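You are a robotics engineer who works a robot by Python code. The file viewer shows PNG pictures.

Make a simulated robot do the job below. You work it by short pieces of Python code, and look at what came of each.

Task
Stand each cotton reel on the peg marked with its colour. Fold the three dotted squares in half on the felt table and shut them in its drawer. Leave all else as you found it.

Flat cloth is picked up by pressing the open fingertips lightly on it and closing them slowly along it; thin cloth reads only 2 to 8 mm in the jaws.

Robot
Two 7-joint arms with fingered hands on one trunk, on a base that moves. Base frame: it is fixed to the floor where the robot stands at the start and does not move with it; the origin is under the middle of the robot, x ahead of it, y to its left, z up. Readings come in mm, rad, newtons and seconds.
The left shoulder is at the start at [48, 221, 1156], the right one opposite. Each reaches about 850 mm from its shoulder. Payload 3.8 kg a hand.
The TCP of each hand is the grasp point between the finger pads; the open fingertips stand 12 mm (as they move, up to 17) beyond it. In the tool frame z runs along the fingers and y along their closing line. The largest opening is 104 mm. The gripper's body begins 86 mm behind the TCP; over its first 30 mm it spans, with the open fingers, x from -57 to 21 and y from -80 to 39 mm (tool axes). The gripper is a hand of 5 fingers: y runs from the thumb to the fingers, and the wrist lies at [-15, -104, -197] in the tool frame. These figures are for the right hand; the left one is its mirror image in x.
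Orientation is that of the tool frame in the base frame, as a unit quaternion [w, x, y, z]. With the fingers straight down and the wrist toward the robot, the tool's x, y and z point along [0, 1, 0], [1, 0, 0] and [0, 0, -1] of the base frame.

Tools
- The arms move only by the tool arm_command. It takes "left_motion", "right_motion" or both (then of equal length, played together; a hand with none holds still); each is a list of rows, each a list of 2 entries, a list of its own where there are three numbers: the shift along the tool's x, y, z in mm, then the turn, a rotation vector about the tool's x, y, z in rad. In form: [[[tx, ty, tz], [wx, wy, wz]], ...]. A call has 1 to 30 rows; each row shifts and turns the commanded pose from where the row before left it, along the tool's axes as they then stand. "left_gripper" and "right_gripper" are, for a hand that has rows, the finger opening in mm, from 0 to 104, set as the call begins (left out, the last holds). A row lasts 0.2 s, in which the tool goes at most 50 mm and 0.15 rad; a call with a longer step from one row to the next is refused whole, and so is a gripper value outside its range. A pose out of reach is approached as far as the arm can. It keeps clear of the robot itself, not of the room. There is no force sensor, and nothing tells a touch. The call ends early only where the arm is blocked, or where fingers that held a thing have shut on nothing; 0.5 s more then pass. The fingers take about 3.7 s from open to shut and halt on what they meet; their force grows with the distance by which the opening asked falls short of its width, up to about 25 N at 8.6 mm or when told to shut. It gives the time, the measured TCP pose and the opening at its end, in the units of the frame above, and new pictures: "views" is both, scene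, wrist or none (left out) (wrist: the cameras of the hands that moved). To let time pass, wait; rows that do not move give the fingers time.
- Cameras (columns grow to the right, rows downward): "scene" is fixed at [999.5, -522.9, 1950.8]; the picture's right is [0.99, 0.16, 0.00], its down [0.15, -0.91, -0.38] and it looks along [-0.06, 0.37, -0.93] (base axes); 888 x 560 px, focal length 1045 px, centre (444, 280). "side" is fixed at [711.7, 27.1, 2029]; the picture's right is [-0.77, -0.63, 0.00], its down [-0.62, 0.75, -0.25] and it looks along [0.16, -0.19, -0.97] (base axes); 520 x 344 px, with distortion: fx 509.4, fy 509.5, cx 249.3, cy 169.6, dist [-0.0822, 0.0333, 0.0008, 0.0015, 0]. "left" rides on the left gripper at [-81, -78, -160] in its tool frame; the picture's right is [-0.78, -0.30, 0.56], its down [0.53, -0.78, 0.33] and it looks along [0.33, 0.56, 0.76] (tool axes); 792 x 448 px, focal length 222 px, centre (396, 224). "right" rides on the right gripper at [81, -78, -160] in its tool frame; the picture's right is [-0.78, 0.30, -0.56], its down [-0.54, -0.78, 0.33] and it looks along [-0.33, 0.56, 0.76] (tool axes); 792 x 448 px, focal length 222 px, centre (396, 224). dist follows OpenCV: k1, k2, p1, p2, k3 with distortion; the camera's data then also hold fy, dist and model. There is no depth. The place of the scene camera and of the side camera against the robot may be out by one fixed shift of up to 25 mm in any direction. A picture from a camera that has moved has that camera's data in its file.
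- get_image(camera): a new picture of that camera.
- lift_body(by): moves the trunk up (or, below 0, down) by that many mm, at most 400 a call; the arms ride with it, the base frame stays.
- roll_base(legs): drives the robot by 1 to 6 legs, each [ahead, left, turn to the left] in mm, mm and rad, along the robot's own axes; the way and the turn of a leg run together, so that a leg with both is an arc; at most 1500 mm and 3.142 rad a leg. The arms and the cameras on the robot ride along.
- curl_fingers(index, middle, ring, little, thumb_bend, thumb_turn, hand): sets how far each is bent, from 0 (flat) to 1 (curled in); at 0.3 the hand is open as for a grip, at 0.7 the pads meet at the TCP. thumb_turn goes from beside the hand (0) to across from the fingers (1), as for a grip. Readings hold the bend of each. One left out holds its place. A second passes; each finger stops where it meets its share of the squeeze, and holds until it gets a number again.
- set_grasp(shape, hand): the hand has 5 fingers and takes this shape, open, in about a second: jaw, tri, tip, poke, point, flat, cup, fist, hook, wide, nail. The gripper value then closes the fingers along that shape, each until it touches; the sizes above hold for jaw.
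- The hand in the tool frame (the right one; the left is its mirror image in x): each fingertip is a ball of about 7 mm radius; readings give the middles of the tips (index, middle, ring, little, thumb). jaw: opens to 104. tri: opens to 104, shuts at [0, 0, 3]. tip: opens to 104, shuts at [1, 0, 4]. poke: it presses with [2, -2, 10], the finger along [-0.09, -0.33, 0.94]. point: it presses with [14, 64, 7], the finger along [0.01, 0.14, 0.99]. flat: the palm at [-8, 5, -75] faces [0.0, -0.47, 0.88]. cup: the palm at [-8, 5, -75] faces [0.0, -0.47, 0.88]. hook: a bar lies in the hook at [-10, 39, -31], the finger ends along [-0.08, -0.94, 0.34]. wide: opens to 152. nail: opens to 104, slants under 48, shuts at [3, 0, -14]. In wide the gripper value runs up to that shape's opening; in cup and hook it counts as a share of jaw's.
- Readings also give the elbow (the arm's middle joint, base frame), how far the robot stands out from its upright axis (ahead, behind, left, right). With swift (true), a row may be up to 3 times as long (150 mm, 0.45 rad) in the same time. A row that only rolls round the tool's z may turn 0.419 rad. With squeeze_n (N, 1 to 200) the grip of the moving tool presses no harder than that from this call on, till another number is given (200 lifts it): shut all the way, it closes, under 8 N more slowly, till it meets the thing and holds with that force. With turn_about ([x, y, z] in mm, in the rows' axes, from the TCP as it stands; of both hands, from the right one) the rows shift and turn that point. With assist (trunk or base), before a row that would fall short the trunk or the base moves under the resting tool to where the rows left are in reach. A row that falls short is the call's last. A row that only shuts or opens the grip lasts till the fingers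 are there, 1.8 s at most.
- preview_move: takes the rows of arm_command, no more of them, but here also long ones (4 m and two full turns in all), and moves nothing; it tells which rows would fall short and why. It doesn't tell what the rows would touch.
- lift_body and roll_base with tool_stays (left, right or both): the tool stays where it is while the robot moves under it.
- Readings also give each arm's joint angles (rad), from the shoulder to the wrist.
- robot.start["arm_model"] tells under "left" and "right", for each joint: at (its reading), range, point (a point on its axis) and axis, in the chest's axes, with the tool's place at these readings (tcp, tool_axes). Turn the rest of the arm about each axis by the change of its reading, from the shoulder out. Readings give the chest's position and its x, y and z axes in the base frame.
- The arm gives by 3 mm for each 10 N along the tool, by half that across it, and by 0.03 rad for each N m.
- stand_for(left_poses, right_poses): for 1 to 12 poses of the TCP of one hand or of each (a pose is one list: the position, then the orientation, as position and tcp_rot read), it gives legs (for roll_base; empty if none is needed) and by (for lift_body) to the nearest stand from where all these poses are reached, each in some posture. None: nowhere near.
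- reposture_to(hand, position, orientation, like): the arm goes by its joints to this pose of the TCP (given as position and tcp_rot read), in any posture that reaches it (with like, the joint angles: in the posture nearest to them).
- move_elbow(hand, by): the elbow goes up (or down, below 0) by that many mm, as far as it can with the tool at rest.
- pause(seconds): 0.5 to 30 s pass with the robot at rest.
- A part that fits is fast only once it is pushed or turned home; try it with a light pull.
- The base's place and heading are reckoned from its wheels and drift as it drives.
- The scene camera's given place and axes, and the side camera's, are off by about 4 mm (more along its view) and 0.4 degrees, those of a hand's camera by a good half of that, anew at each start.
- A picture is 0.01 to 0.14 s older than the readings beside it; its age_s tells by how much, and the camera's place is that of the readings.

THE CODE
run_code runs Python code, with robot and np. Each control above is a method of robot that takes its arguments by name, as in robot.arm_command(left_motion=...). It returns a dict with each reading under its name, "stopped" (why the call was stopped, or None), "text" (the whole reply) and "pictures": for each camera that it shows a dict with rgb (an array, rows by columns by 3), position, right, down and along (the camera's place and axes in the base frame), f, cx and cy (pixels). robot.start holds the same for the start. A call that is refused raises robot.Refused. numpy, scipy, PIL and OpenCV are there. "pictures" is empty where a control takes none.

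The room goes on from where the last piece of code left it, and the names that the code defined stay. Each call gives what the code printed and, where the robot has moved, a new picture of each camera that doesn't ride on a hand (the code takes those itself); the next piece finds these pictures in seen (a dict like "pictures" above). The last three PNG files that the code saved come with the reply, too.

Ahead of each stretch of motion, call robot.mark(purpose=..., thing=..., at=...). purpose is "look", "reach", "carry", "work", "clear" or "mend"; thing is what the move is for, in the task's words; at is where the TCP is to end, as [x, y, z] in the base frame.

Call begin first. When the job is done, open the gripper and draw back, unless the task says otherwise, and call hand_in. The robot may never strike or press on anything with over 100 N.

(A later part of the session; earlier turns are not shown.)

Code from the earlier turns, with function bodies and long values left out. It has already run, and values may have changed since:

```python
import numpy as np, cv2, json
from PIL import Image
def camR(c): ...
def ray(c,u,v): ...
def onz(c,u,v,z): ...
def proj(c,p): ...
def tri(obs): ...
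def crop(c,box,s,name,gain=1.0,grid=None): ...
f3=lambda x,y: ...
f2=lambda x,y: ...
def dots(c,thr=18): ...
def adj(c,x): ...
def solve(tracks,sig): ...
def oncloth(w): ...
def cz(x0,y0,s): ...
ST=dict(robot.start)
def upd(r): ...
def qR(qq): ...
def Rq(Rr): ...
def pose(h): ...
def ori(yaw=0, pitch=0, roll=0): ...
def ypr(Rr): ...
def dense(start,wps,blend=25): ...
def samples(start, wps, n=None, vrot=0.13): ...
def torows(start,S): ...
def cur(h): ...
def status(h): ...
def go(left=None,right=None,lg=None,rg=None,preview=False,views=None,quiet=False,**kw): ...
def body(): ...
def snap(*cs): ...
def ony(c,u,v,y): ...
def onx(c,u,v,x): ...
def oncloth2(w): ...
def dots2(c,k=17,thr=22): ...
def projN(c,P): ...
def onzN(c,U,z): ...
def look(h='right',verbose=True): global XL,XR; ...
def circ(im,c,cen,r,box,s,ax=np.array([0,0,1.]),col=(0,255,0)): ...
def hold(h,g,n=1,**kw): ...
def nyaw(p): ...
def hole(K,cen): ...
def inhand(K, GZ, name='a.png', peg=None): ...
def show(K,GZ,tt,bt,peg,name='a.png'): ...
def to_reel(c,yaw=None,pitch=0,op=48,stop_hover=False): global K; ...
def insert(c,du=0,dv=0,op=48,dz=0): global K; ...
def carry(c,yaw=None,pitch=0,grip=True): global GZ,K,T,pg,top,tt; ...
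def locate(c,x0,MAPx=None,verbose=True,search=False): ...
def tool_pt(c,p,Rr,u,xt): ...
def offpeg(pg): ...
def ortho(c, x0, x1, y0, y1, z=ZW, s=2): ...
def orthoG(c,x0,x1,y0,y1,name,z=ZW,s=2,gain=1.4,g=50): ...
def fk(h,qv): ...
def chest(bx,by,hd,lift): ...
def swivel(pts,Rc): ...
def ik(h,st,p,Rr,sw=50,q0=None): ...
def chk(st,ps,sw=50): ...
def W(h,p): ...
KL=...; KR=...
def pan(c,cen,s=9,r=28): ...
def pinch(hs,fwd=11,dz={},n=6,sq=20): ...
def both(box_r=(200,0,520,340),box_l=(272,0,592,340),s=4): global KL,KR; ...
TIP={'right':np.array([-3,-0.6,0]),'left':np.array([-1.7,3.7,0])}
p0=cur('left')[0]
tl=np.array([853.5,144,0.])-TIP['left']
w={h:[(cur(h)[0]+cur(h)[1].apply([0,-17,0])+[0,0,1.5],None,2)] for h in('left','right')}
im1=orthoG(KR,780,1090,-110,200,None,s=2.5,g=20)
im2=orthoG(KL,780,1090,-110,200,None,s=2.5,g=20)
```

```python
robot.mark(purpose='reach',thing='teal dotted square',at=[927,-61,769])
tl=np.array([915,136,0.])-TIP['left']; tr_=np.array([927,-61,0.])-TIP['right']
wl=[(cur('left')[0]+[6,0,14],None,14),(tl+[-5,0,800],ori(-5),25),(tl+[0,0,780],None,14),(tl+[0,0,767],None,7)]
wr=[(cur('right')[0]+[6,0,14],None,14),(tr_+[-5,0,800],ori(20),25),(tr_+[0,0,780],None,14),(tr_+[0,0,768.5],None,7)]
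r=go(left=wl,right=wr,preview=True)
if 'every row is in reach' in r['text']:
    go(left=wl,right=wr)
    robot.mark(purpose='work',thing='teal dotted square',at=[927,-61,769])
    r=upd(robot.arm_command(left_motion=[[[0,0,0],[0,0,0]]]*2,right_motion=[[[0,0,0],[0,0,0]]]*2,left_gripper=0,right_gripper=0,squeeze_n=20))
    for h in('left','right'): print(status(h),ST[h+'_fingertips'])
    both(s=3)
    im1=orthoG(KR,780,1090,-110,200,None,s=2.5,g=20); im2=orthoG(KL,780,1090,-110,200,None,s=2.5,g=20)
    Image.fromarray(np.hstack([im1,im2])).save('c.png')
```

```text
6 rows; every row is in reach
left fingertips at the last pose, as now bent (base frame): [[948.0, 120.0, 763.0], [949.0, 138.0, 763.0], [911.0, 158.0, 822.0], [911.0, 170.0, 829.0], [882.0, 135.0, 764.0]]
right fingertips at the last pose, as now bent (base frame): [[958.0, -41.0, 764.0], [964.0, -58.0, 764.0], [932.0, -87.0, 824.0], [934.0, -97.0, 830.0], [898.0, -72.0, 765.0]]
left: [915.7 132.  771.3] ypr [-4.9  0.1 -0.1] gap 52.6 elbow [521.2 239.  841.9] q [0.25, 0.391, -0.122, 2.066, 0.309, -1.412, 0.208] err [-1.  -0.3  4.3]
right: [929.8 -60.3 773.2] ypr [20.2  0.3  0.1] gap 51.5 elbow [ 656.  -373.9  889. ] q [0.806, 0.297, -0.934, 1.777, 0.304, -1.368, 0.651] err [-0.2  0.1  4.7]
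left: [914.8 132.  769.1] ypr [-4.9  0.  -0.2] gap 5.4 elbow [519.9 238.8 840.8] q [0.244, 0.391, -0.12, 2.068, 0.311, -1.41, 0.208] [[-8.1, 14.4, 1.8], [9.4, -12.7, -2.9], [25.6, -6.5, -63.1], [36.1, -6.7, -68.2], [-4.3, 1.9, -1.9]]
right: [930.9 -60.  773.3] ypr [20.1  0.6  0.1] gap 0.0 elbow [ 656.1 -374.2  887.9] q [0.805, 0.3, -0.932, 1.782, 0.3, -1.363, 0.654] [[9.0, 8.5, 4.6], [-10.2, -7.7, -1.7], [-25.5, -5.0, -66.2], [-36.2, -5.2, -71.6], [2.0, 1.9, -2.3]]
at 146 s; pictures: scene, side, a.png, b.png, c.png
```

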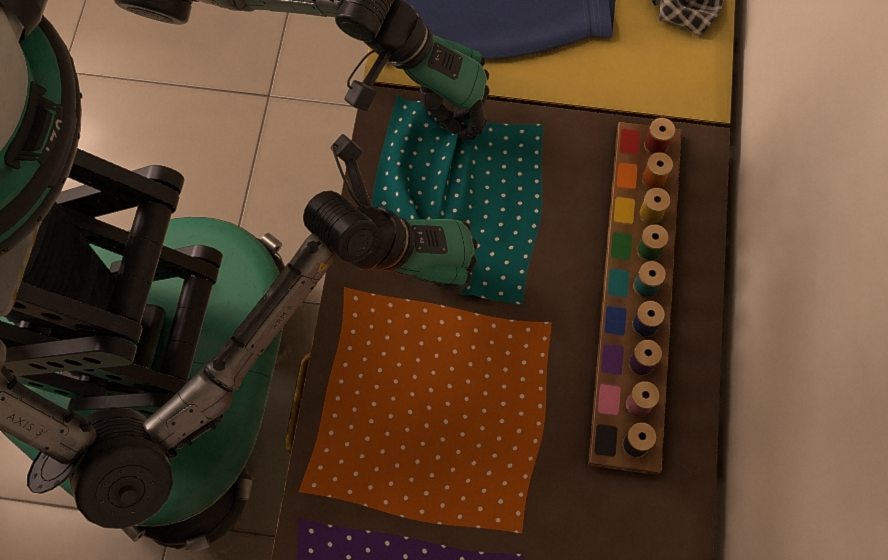

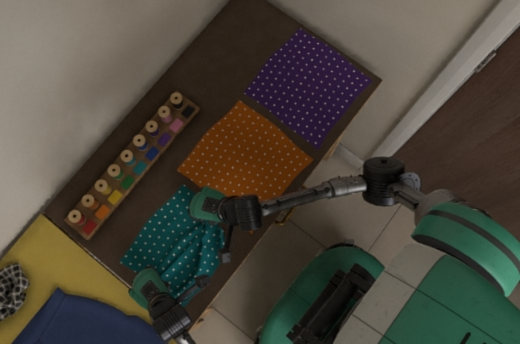

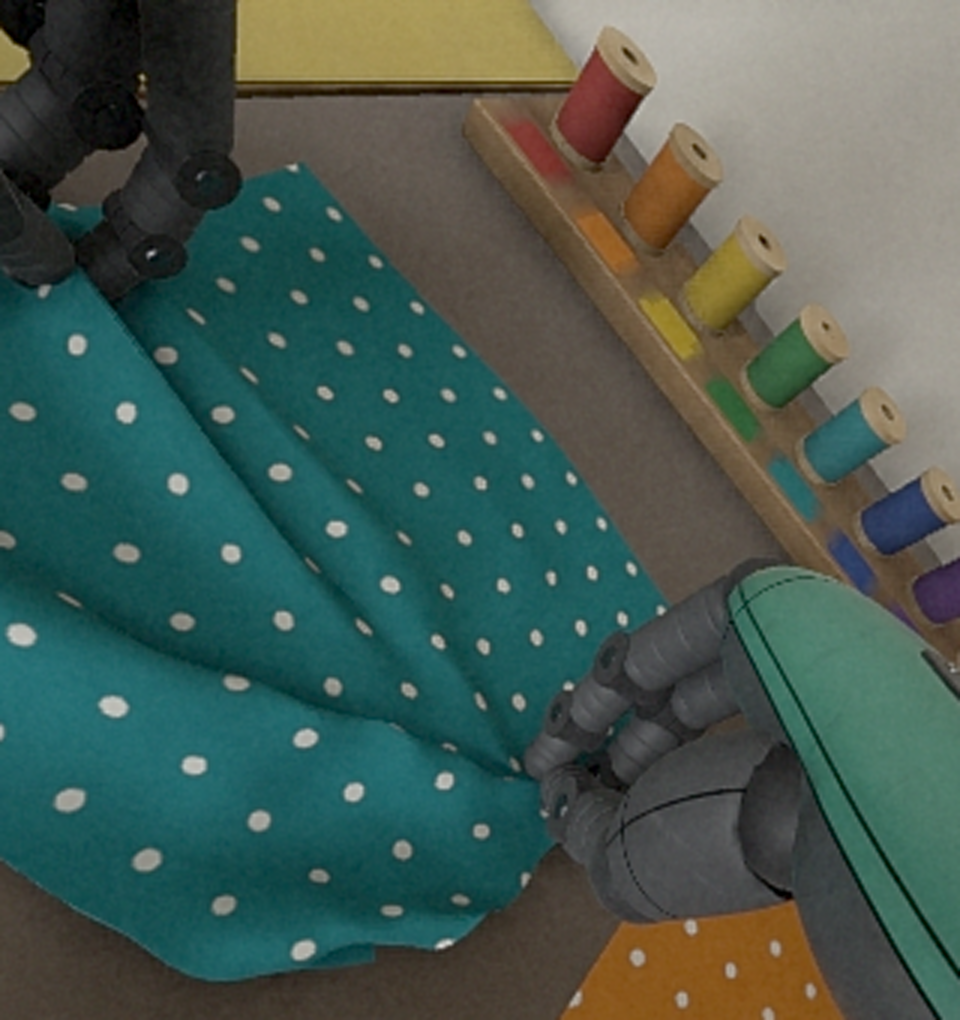

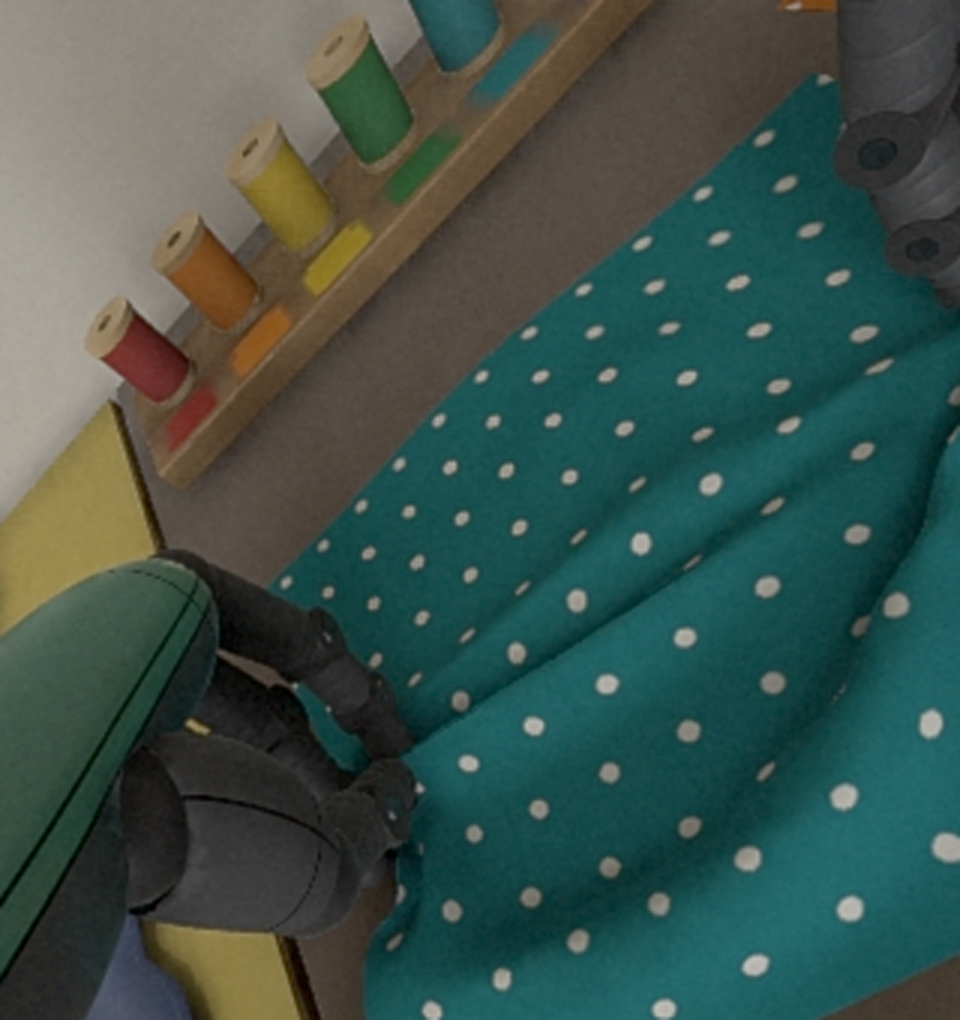

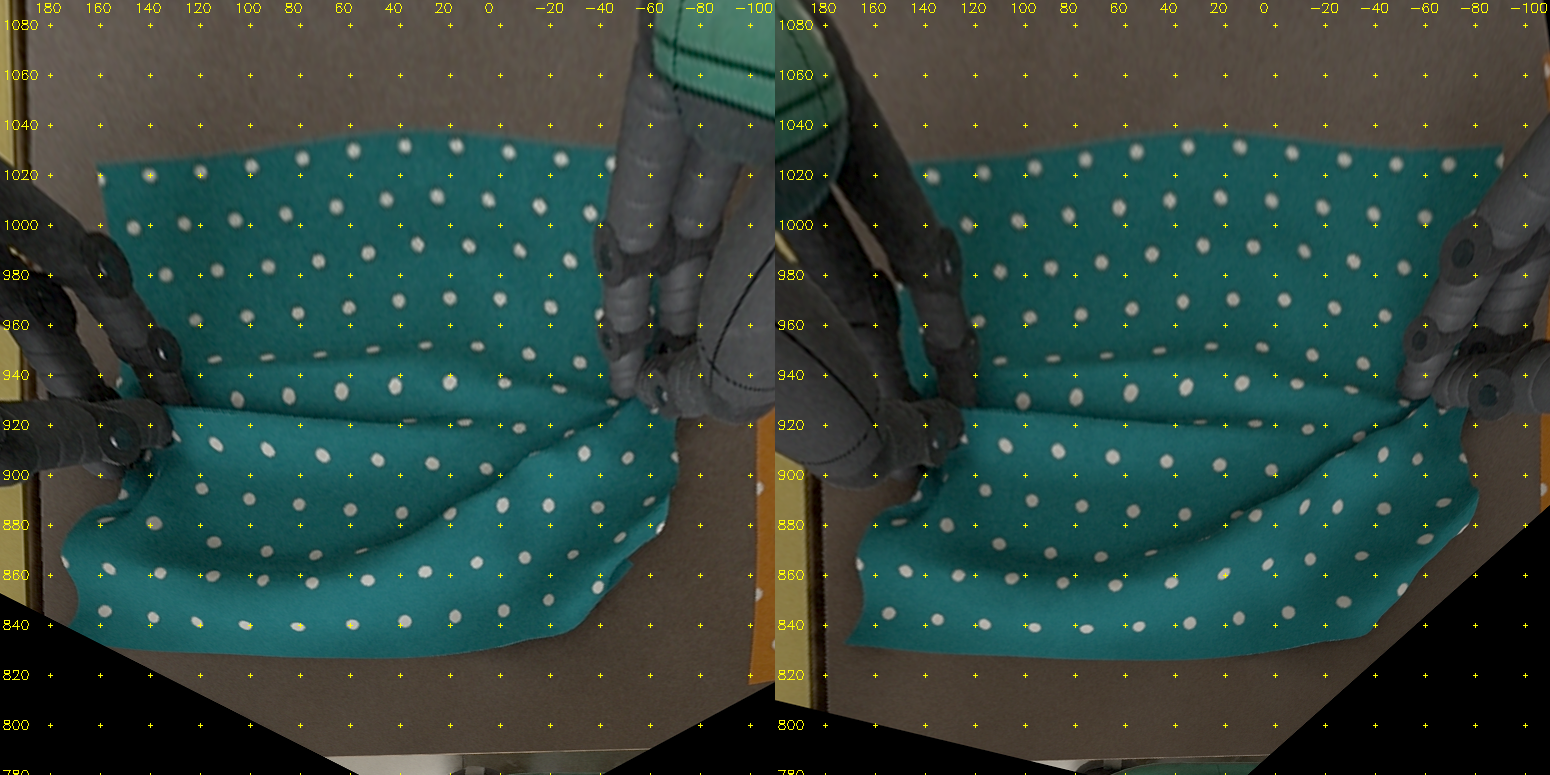

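```python
go(left=[(cur('left')[0]+[0,0,36],None,9)],right=[(cur('right')[0]+[0,0,36],None,9)])
print(ST['left_fingertips'],ST['right_fingertips'])
both(box_r=(130,0,520,380),box_l=(272,0,662,380),s=3)
```

```text
STOPPED stopped in row 4 (right hand): the held thing left the tool; the commanded pose is now the measured one
left: [915.7 132.6 802.7] ypr [-4.9 -0.2 -0. ] gap 5.0 elbow [535.9 241.8 845. ] q [0.304, 0.4, -0.108, 2.115, 0.337, -1.515, 0.218] err [-1.   0.3 -0.3]
right: [929.9 -60.7 803.4] ypr [20.2 -0.   0. ] gap 0.0 elbow [ 667.1 -374.1  896.8] q [0.853, 0.297, -0.916, 1.824, 0.346, -1.449, 0.653] err [-0.1 -0.3 -1.1]
[[-8.2, 15.6, 2.0], [10.2, -13.0, -2.3], [25.6, -5.1, -65.3], [37.4, -6.6, -70.2], [-4.2, 3.8, -2.3]] [[7.9, 4.2, 3.2], [-10.1, -9.4, -2.2], [-25.5, -5.0, -66.2], [-36.2, -5.2, -71.6], [-0.2, 5.5, -2.0]]
at 147 s; pictures: scene, side, a.png, b.png
```

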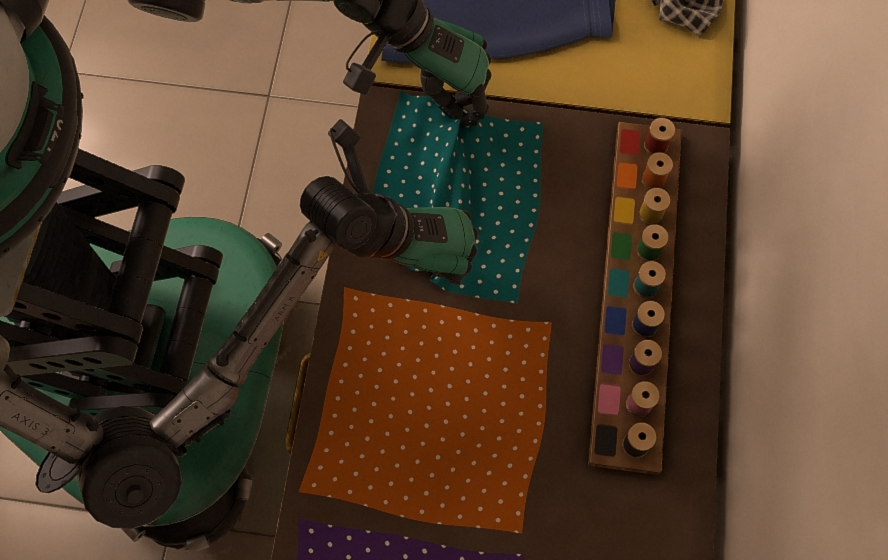

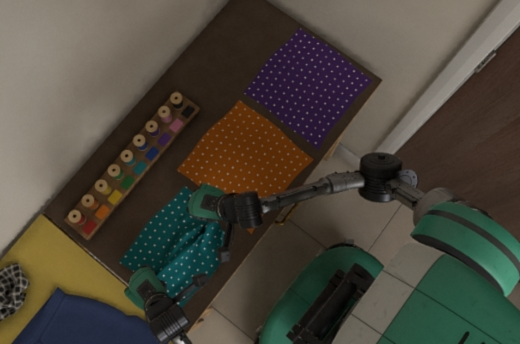

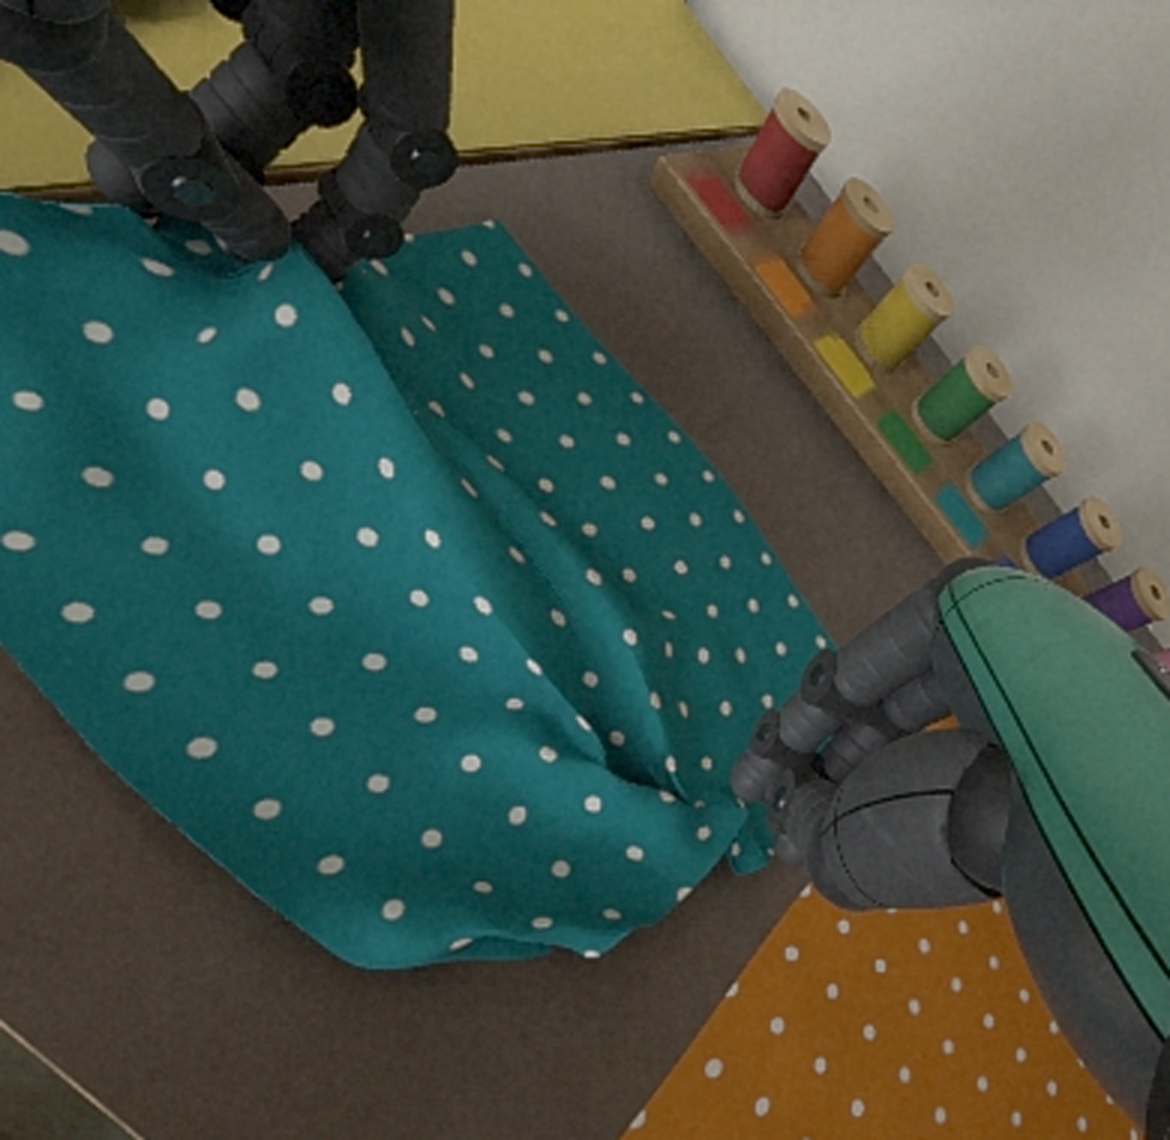

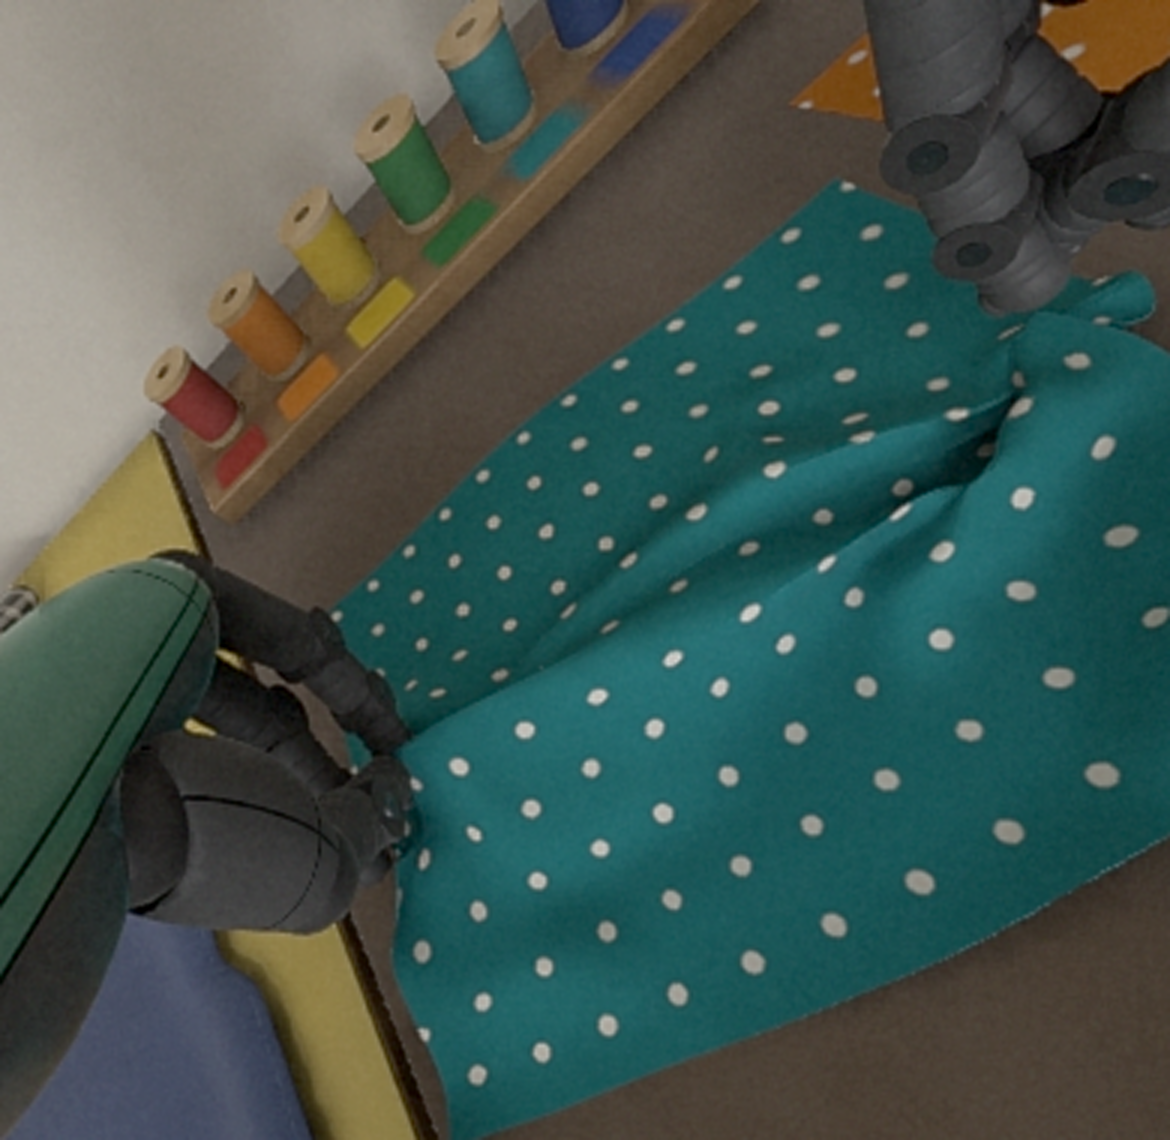

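```python
robot.mark(purpose='mend',thing='teal dotted square',at=[925,-62,769])
hold('right',60,n=2)
both()
crop(KR,(300,190,480,360),6,'a.png',1.5,10); crop(KL,(520,30,720,200),6,'b.png',1.5,10)
im1=orthoG(KR,820,1050,-120,40,None,s=4,g=20); im2=orthoG(KL,820,1050,-120,40,None,s=4,g=20)
Image.fromarray(np.hstack([im1,im2])).save('c.png')
```

```text
grip right 59.8 None [[7.3, 37.5, 4.1], [-9.4, 36.8, 4.1], [-25.3, -6.5, -55.9], [-36.2, -8.2, -62.2], [-0.2, -37.5, 2.9]] t 149.1
at 149 s; pictures: scene, side, a.png, b.png, c.png
```

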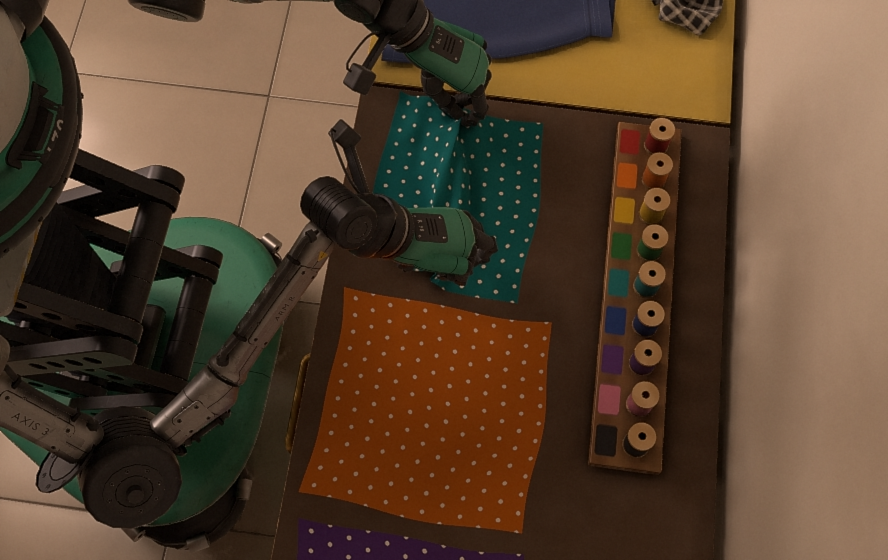

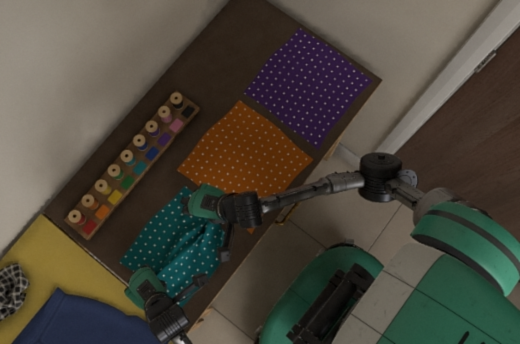

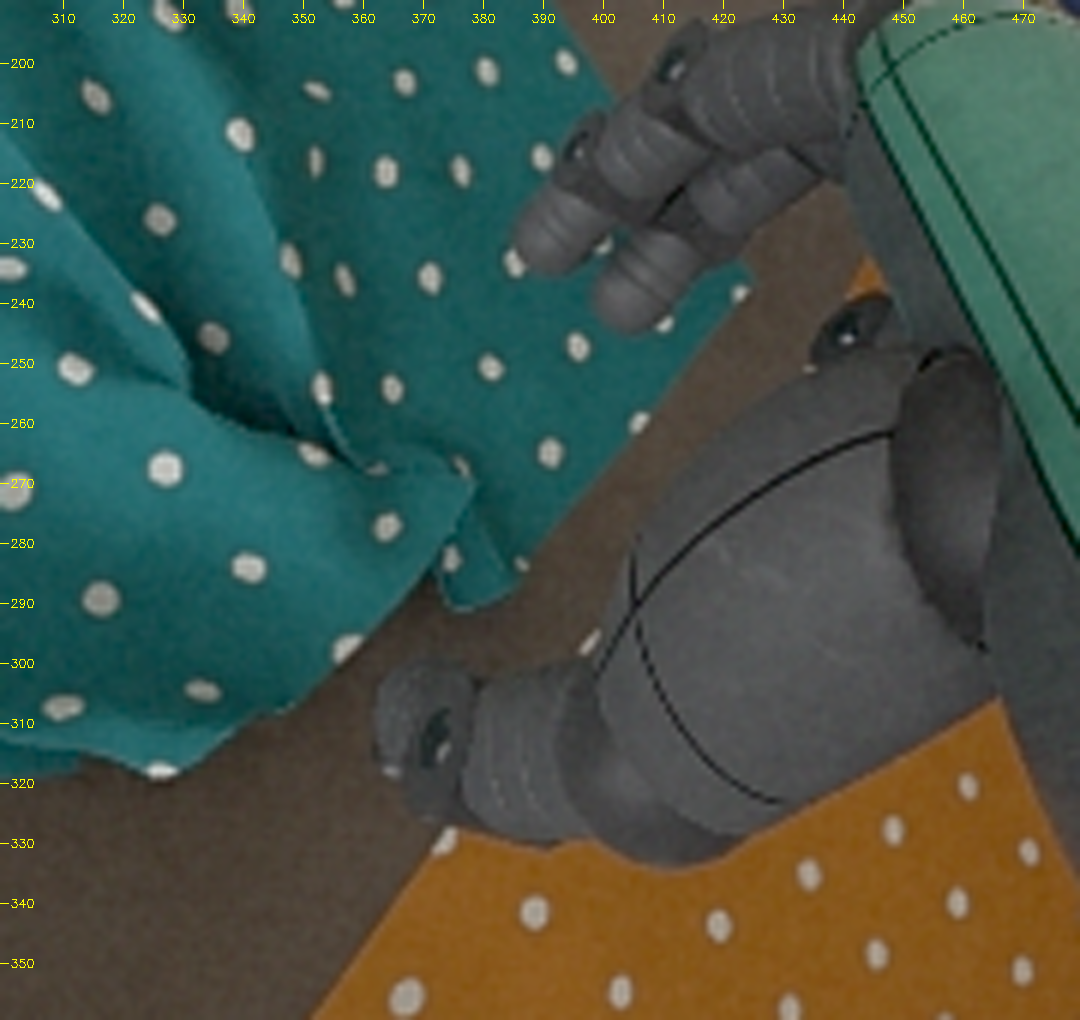

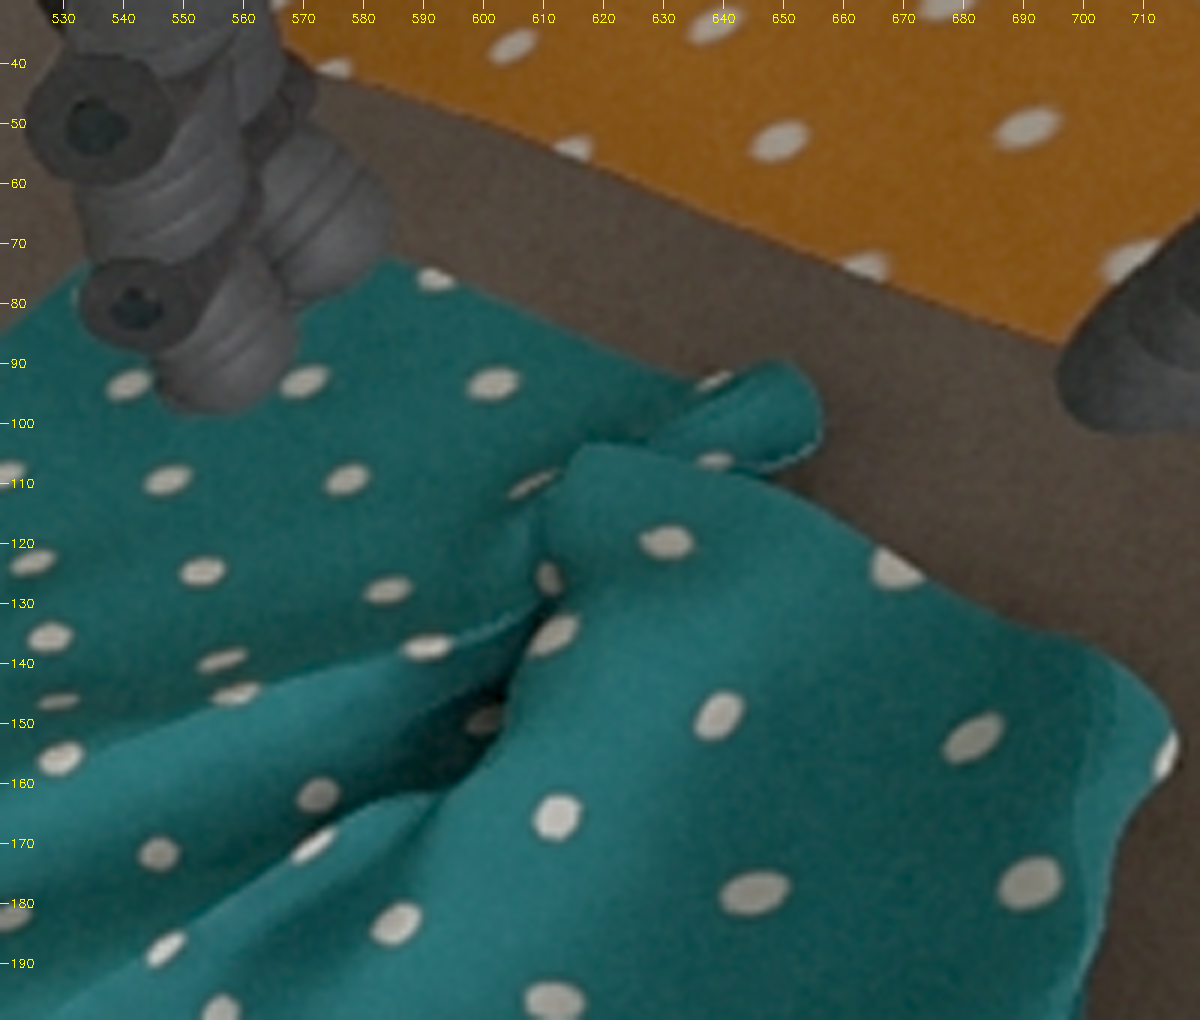

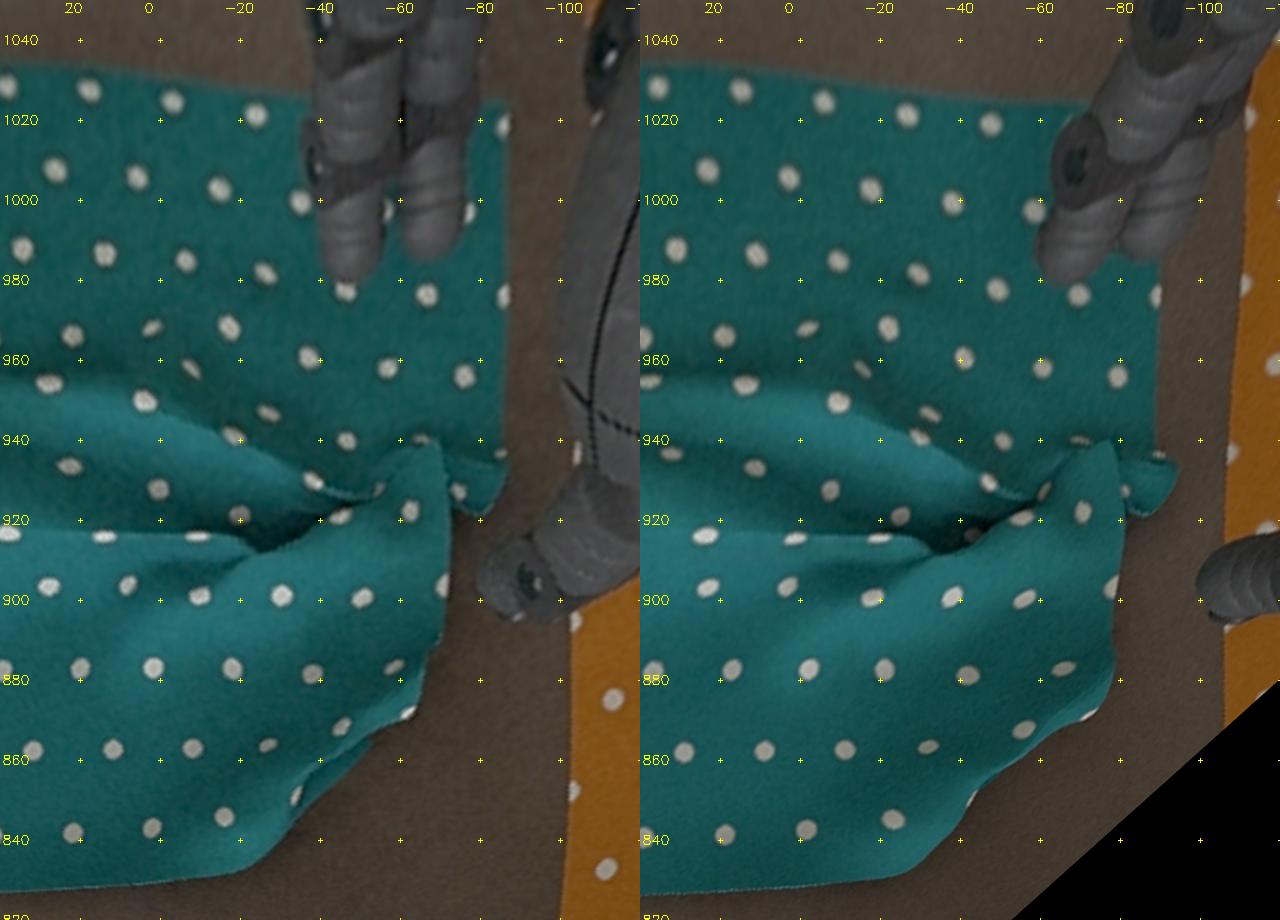

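```python
ra=cz(300,190,6); lb=cz(520,30,6)
for nm,(u,v) in dict(r10=((249,567),(718,716)),r10b=((165,469),(557,817)),r9b=((314,454),(553,635)),r9=((386,527),(666,542)),apex=((475,482),(585,445)),edge10=((348,648),(897,570)),pleat=((452,559),(714,460)),farridge=((322,387),(425,647)),r5=((392,388),(386,590)),r11=((203,691),(973,738))).items():
    print(nm,tri([(KR,*ra(*u)),(KL,*lb(*v))]))
```

```text
r10 (array([895.6, -47.9, 775.3]), [0.1, 0.1])
r10b (array([894.4, -28.8, 779.9]), [0.0, 0.0])
r9b (array([909.8, -41.3, 785.7]), [0.1, 0.1])
r9 (array([913.2, -57.8, 780.8]), [0.1, 0.1])
apex (array([929.4, -63.7, 780.7]), [0.1, 0.1])
edge10 (array([897.1, -66.2, 778.4]), [0.2, 0.2])
pleat (array([919.8, -70.1, 777. ]), [0.1, 0.1])
farridge (array([919.1, -35.4, 782.9]), [0.1, 0.1])
r5 (array([934.3, -44.9, 771.7]), [0.0, 0.0])
r11 (array([878.4, -54.6, 779.1]), [0.1, 0.1])
at 149 s; pictures: none, as the robot has not moved
```

```python
tr_=np.array([916,-55,0.])-TIP['right']
go(right=[(tr_+[0,0,799],ori(14),4)],rg=30,quiet=True)
go(right=[(tr_+[0,0,776.5],None,7)])
hold('right',0,squeeze_n=20)
both()
crop(KR,(300,190,480,360),6,'a.png',1.5,10); crop(KL,(520,30,720,200),6,'b.png',1.5,10);
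```

```text
right: [917.7 -54.3 777.2] ypr [14.3  0.   0.2] gap 30.7 elbow [ 655.1 -364.9  884.9] q [0.798, 0.269, -0.956, 1.817, 0.225, -1.459, 0.775] err [-1.3  0.1  0.7]
grip right 0.0 None [[6.1, -0.5, 3.2], [-9.2, 0.1, 3.3], [-25.0, -7.7, -59.4], [-35.7, -6.7, -66.0], [-0.9, 1.1, 2.0]] t 154.7
at 155 s; pictures: scene, side, a.png, b.png
```

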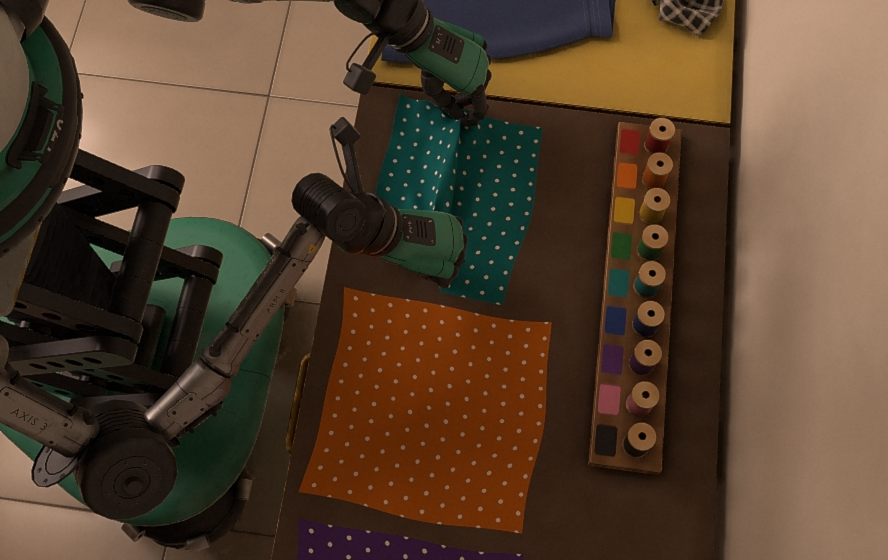

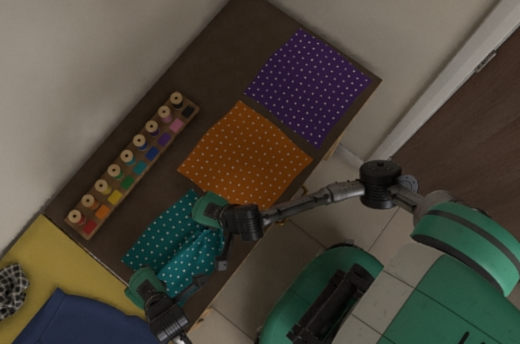

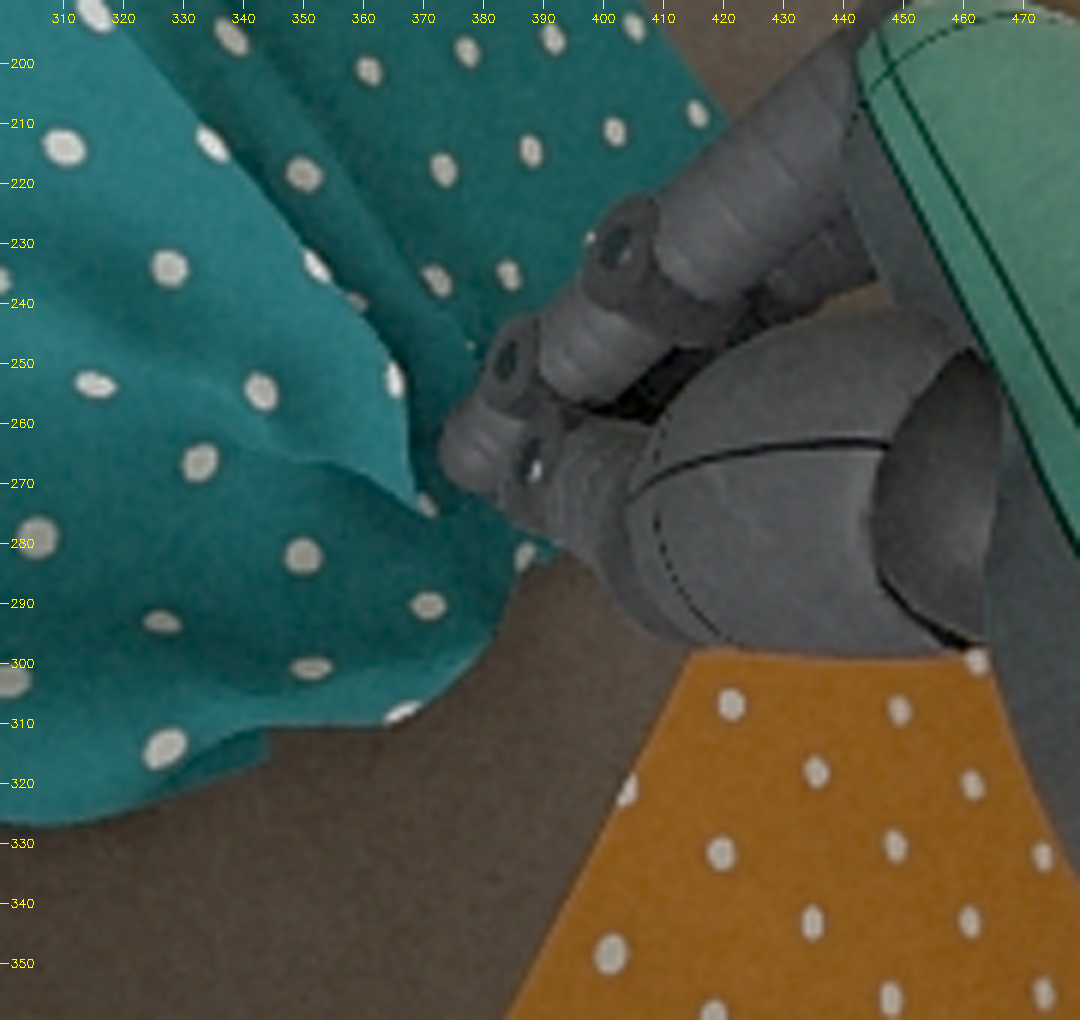

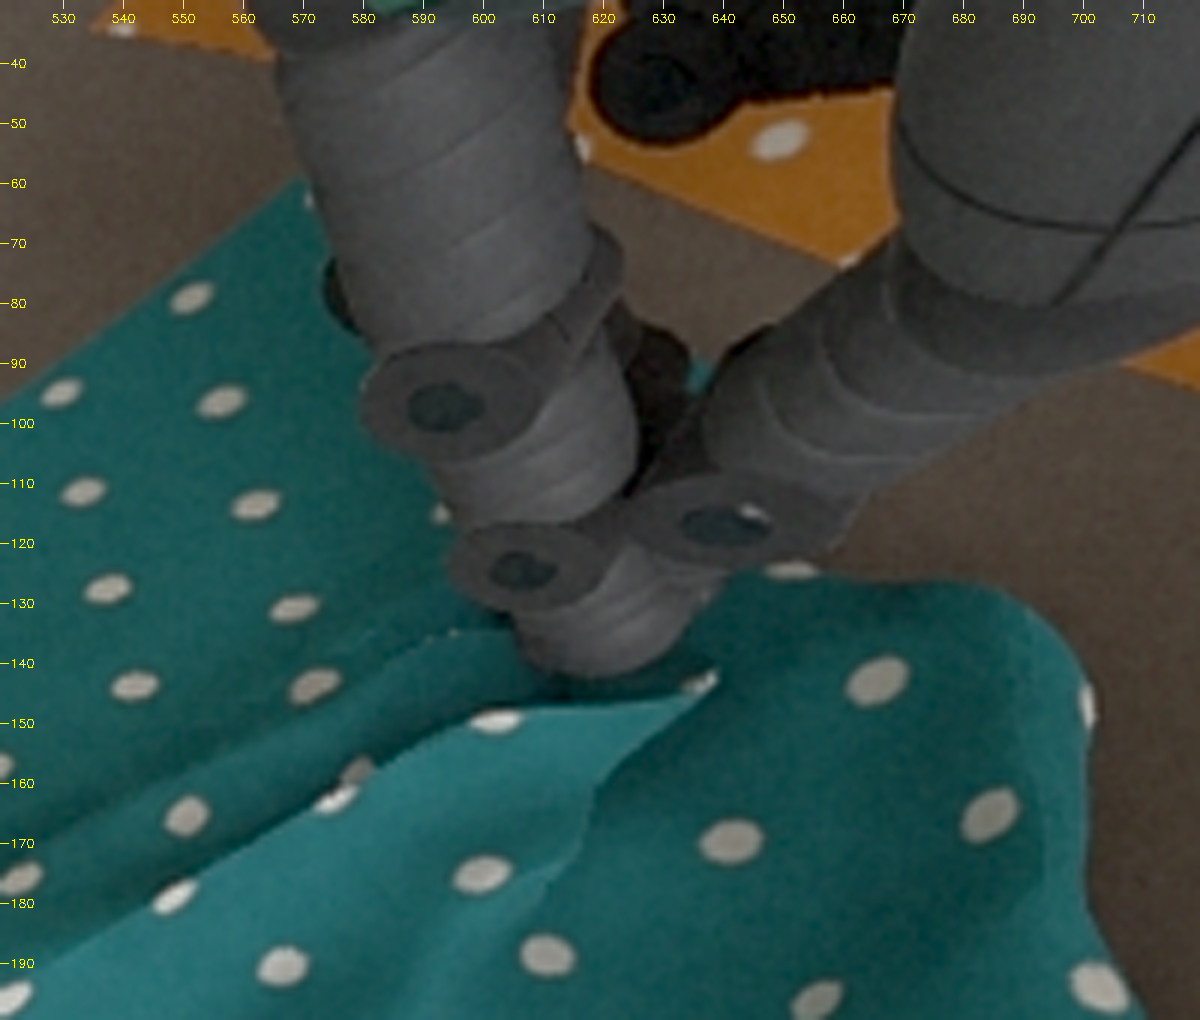

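```python
robot.mark(purpose='mend',thing='teal dotted square',at=[985,-60,790])
pl=cur('left')[0]; pr=cur('right')[0]
go(left=[(pl+[-12,0,-20],None,10)],right=[(pr+[0,0,6],None,3)],rg=30,quiet=True)
go(left=[(cur('left')[0]+[0,0,8],None,2)],right=[(cur('right')[0]+[0,0,22],None,5)],lg=32,quiet=True)
go(left=[(cur('left')[0]+[0,0,18],None,18),(np.array([985,130,808.]),ori(-2),28)],right=[(np.array([975,-55,808.]),ori(20),25)])
r=upd(robot.set_grasp(shape='tip',hand='right')); print(ST['right_fingertips'],ST['right_finger_gap'])
both(s=3)
im1=orthoG(KR,780,1090,-110,200,None,s=2.5,g=20); im2=orthoG(KL,780,1090,-110,200,None,s=2.5,g=20)
Image.fromarray(np.hstack([im1,im2])).save('c.png')
```

```text
left: [984.4 130.  808.9] ypr [-1.9 -0.1  0.1] gap 31.4 elbow [596.1 224.  860. ] q [0.534, 0.342, -0.183, 1.855, 0.288, -1.491, 0.232] err [-0.6  0.   0.9]
right: [974.2 -55.6 809.6] ypr [20.  -0.  -0.2] gap 30.7 elbow [ 686.  -352.1  909.9] q [0.929, 0.218, -0.881, 1.641, 0.37, -1.398, 0.579] err [-0.8 -0.6  1.6]
[[2.3, 58.0, 2.3], [-9.1, -4.1, -44.3], [-25.4, -7.3, -55.6], [-37.5, -8.2, -62.9], [0.2, -58.9, 1.9]] 99.0
at 160 s; pictures: scene, side, a.png, b.png, c.png
```

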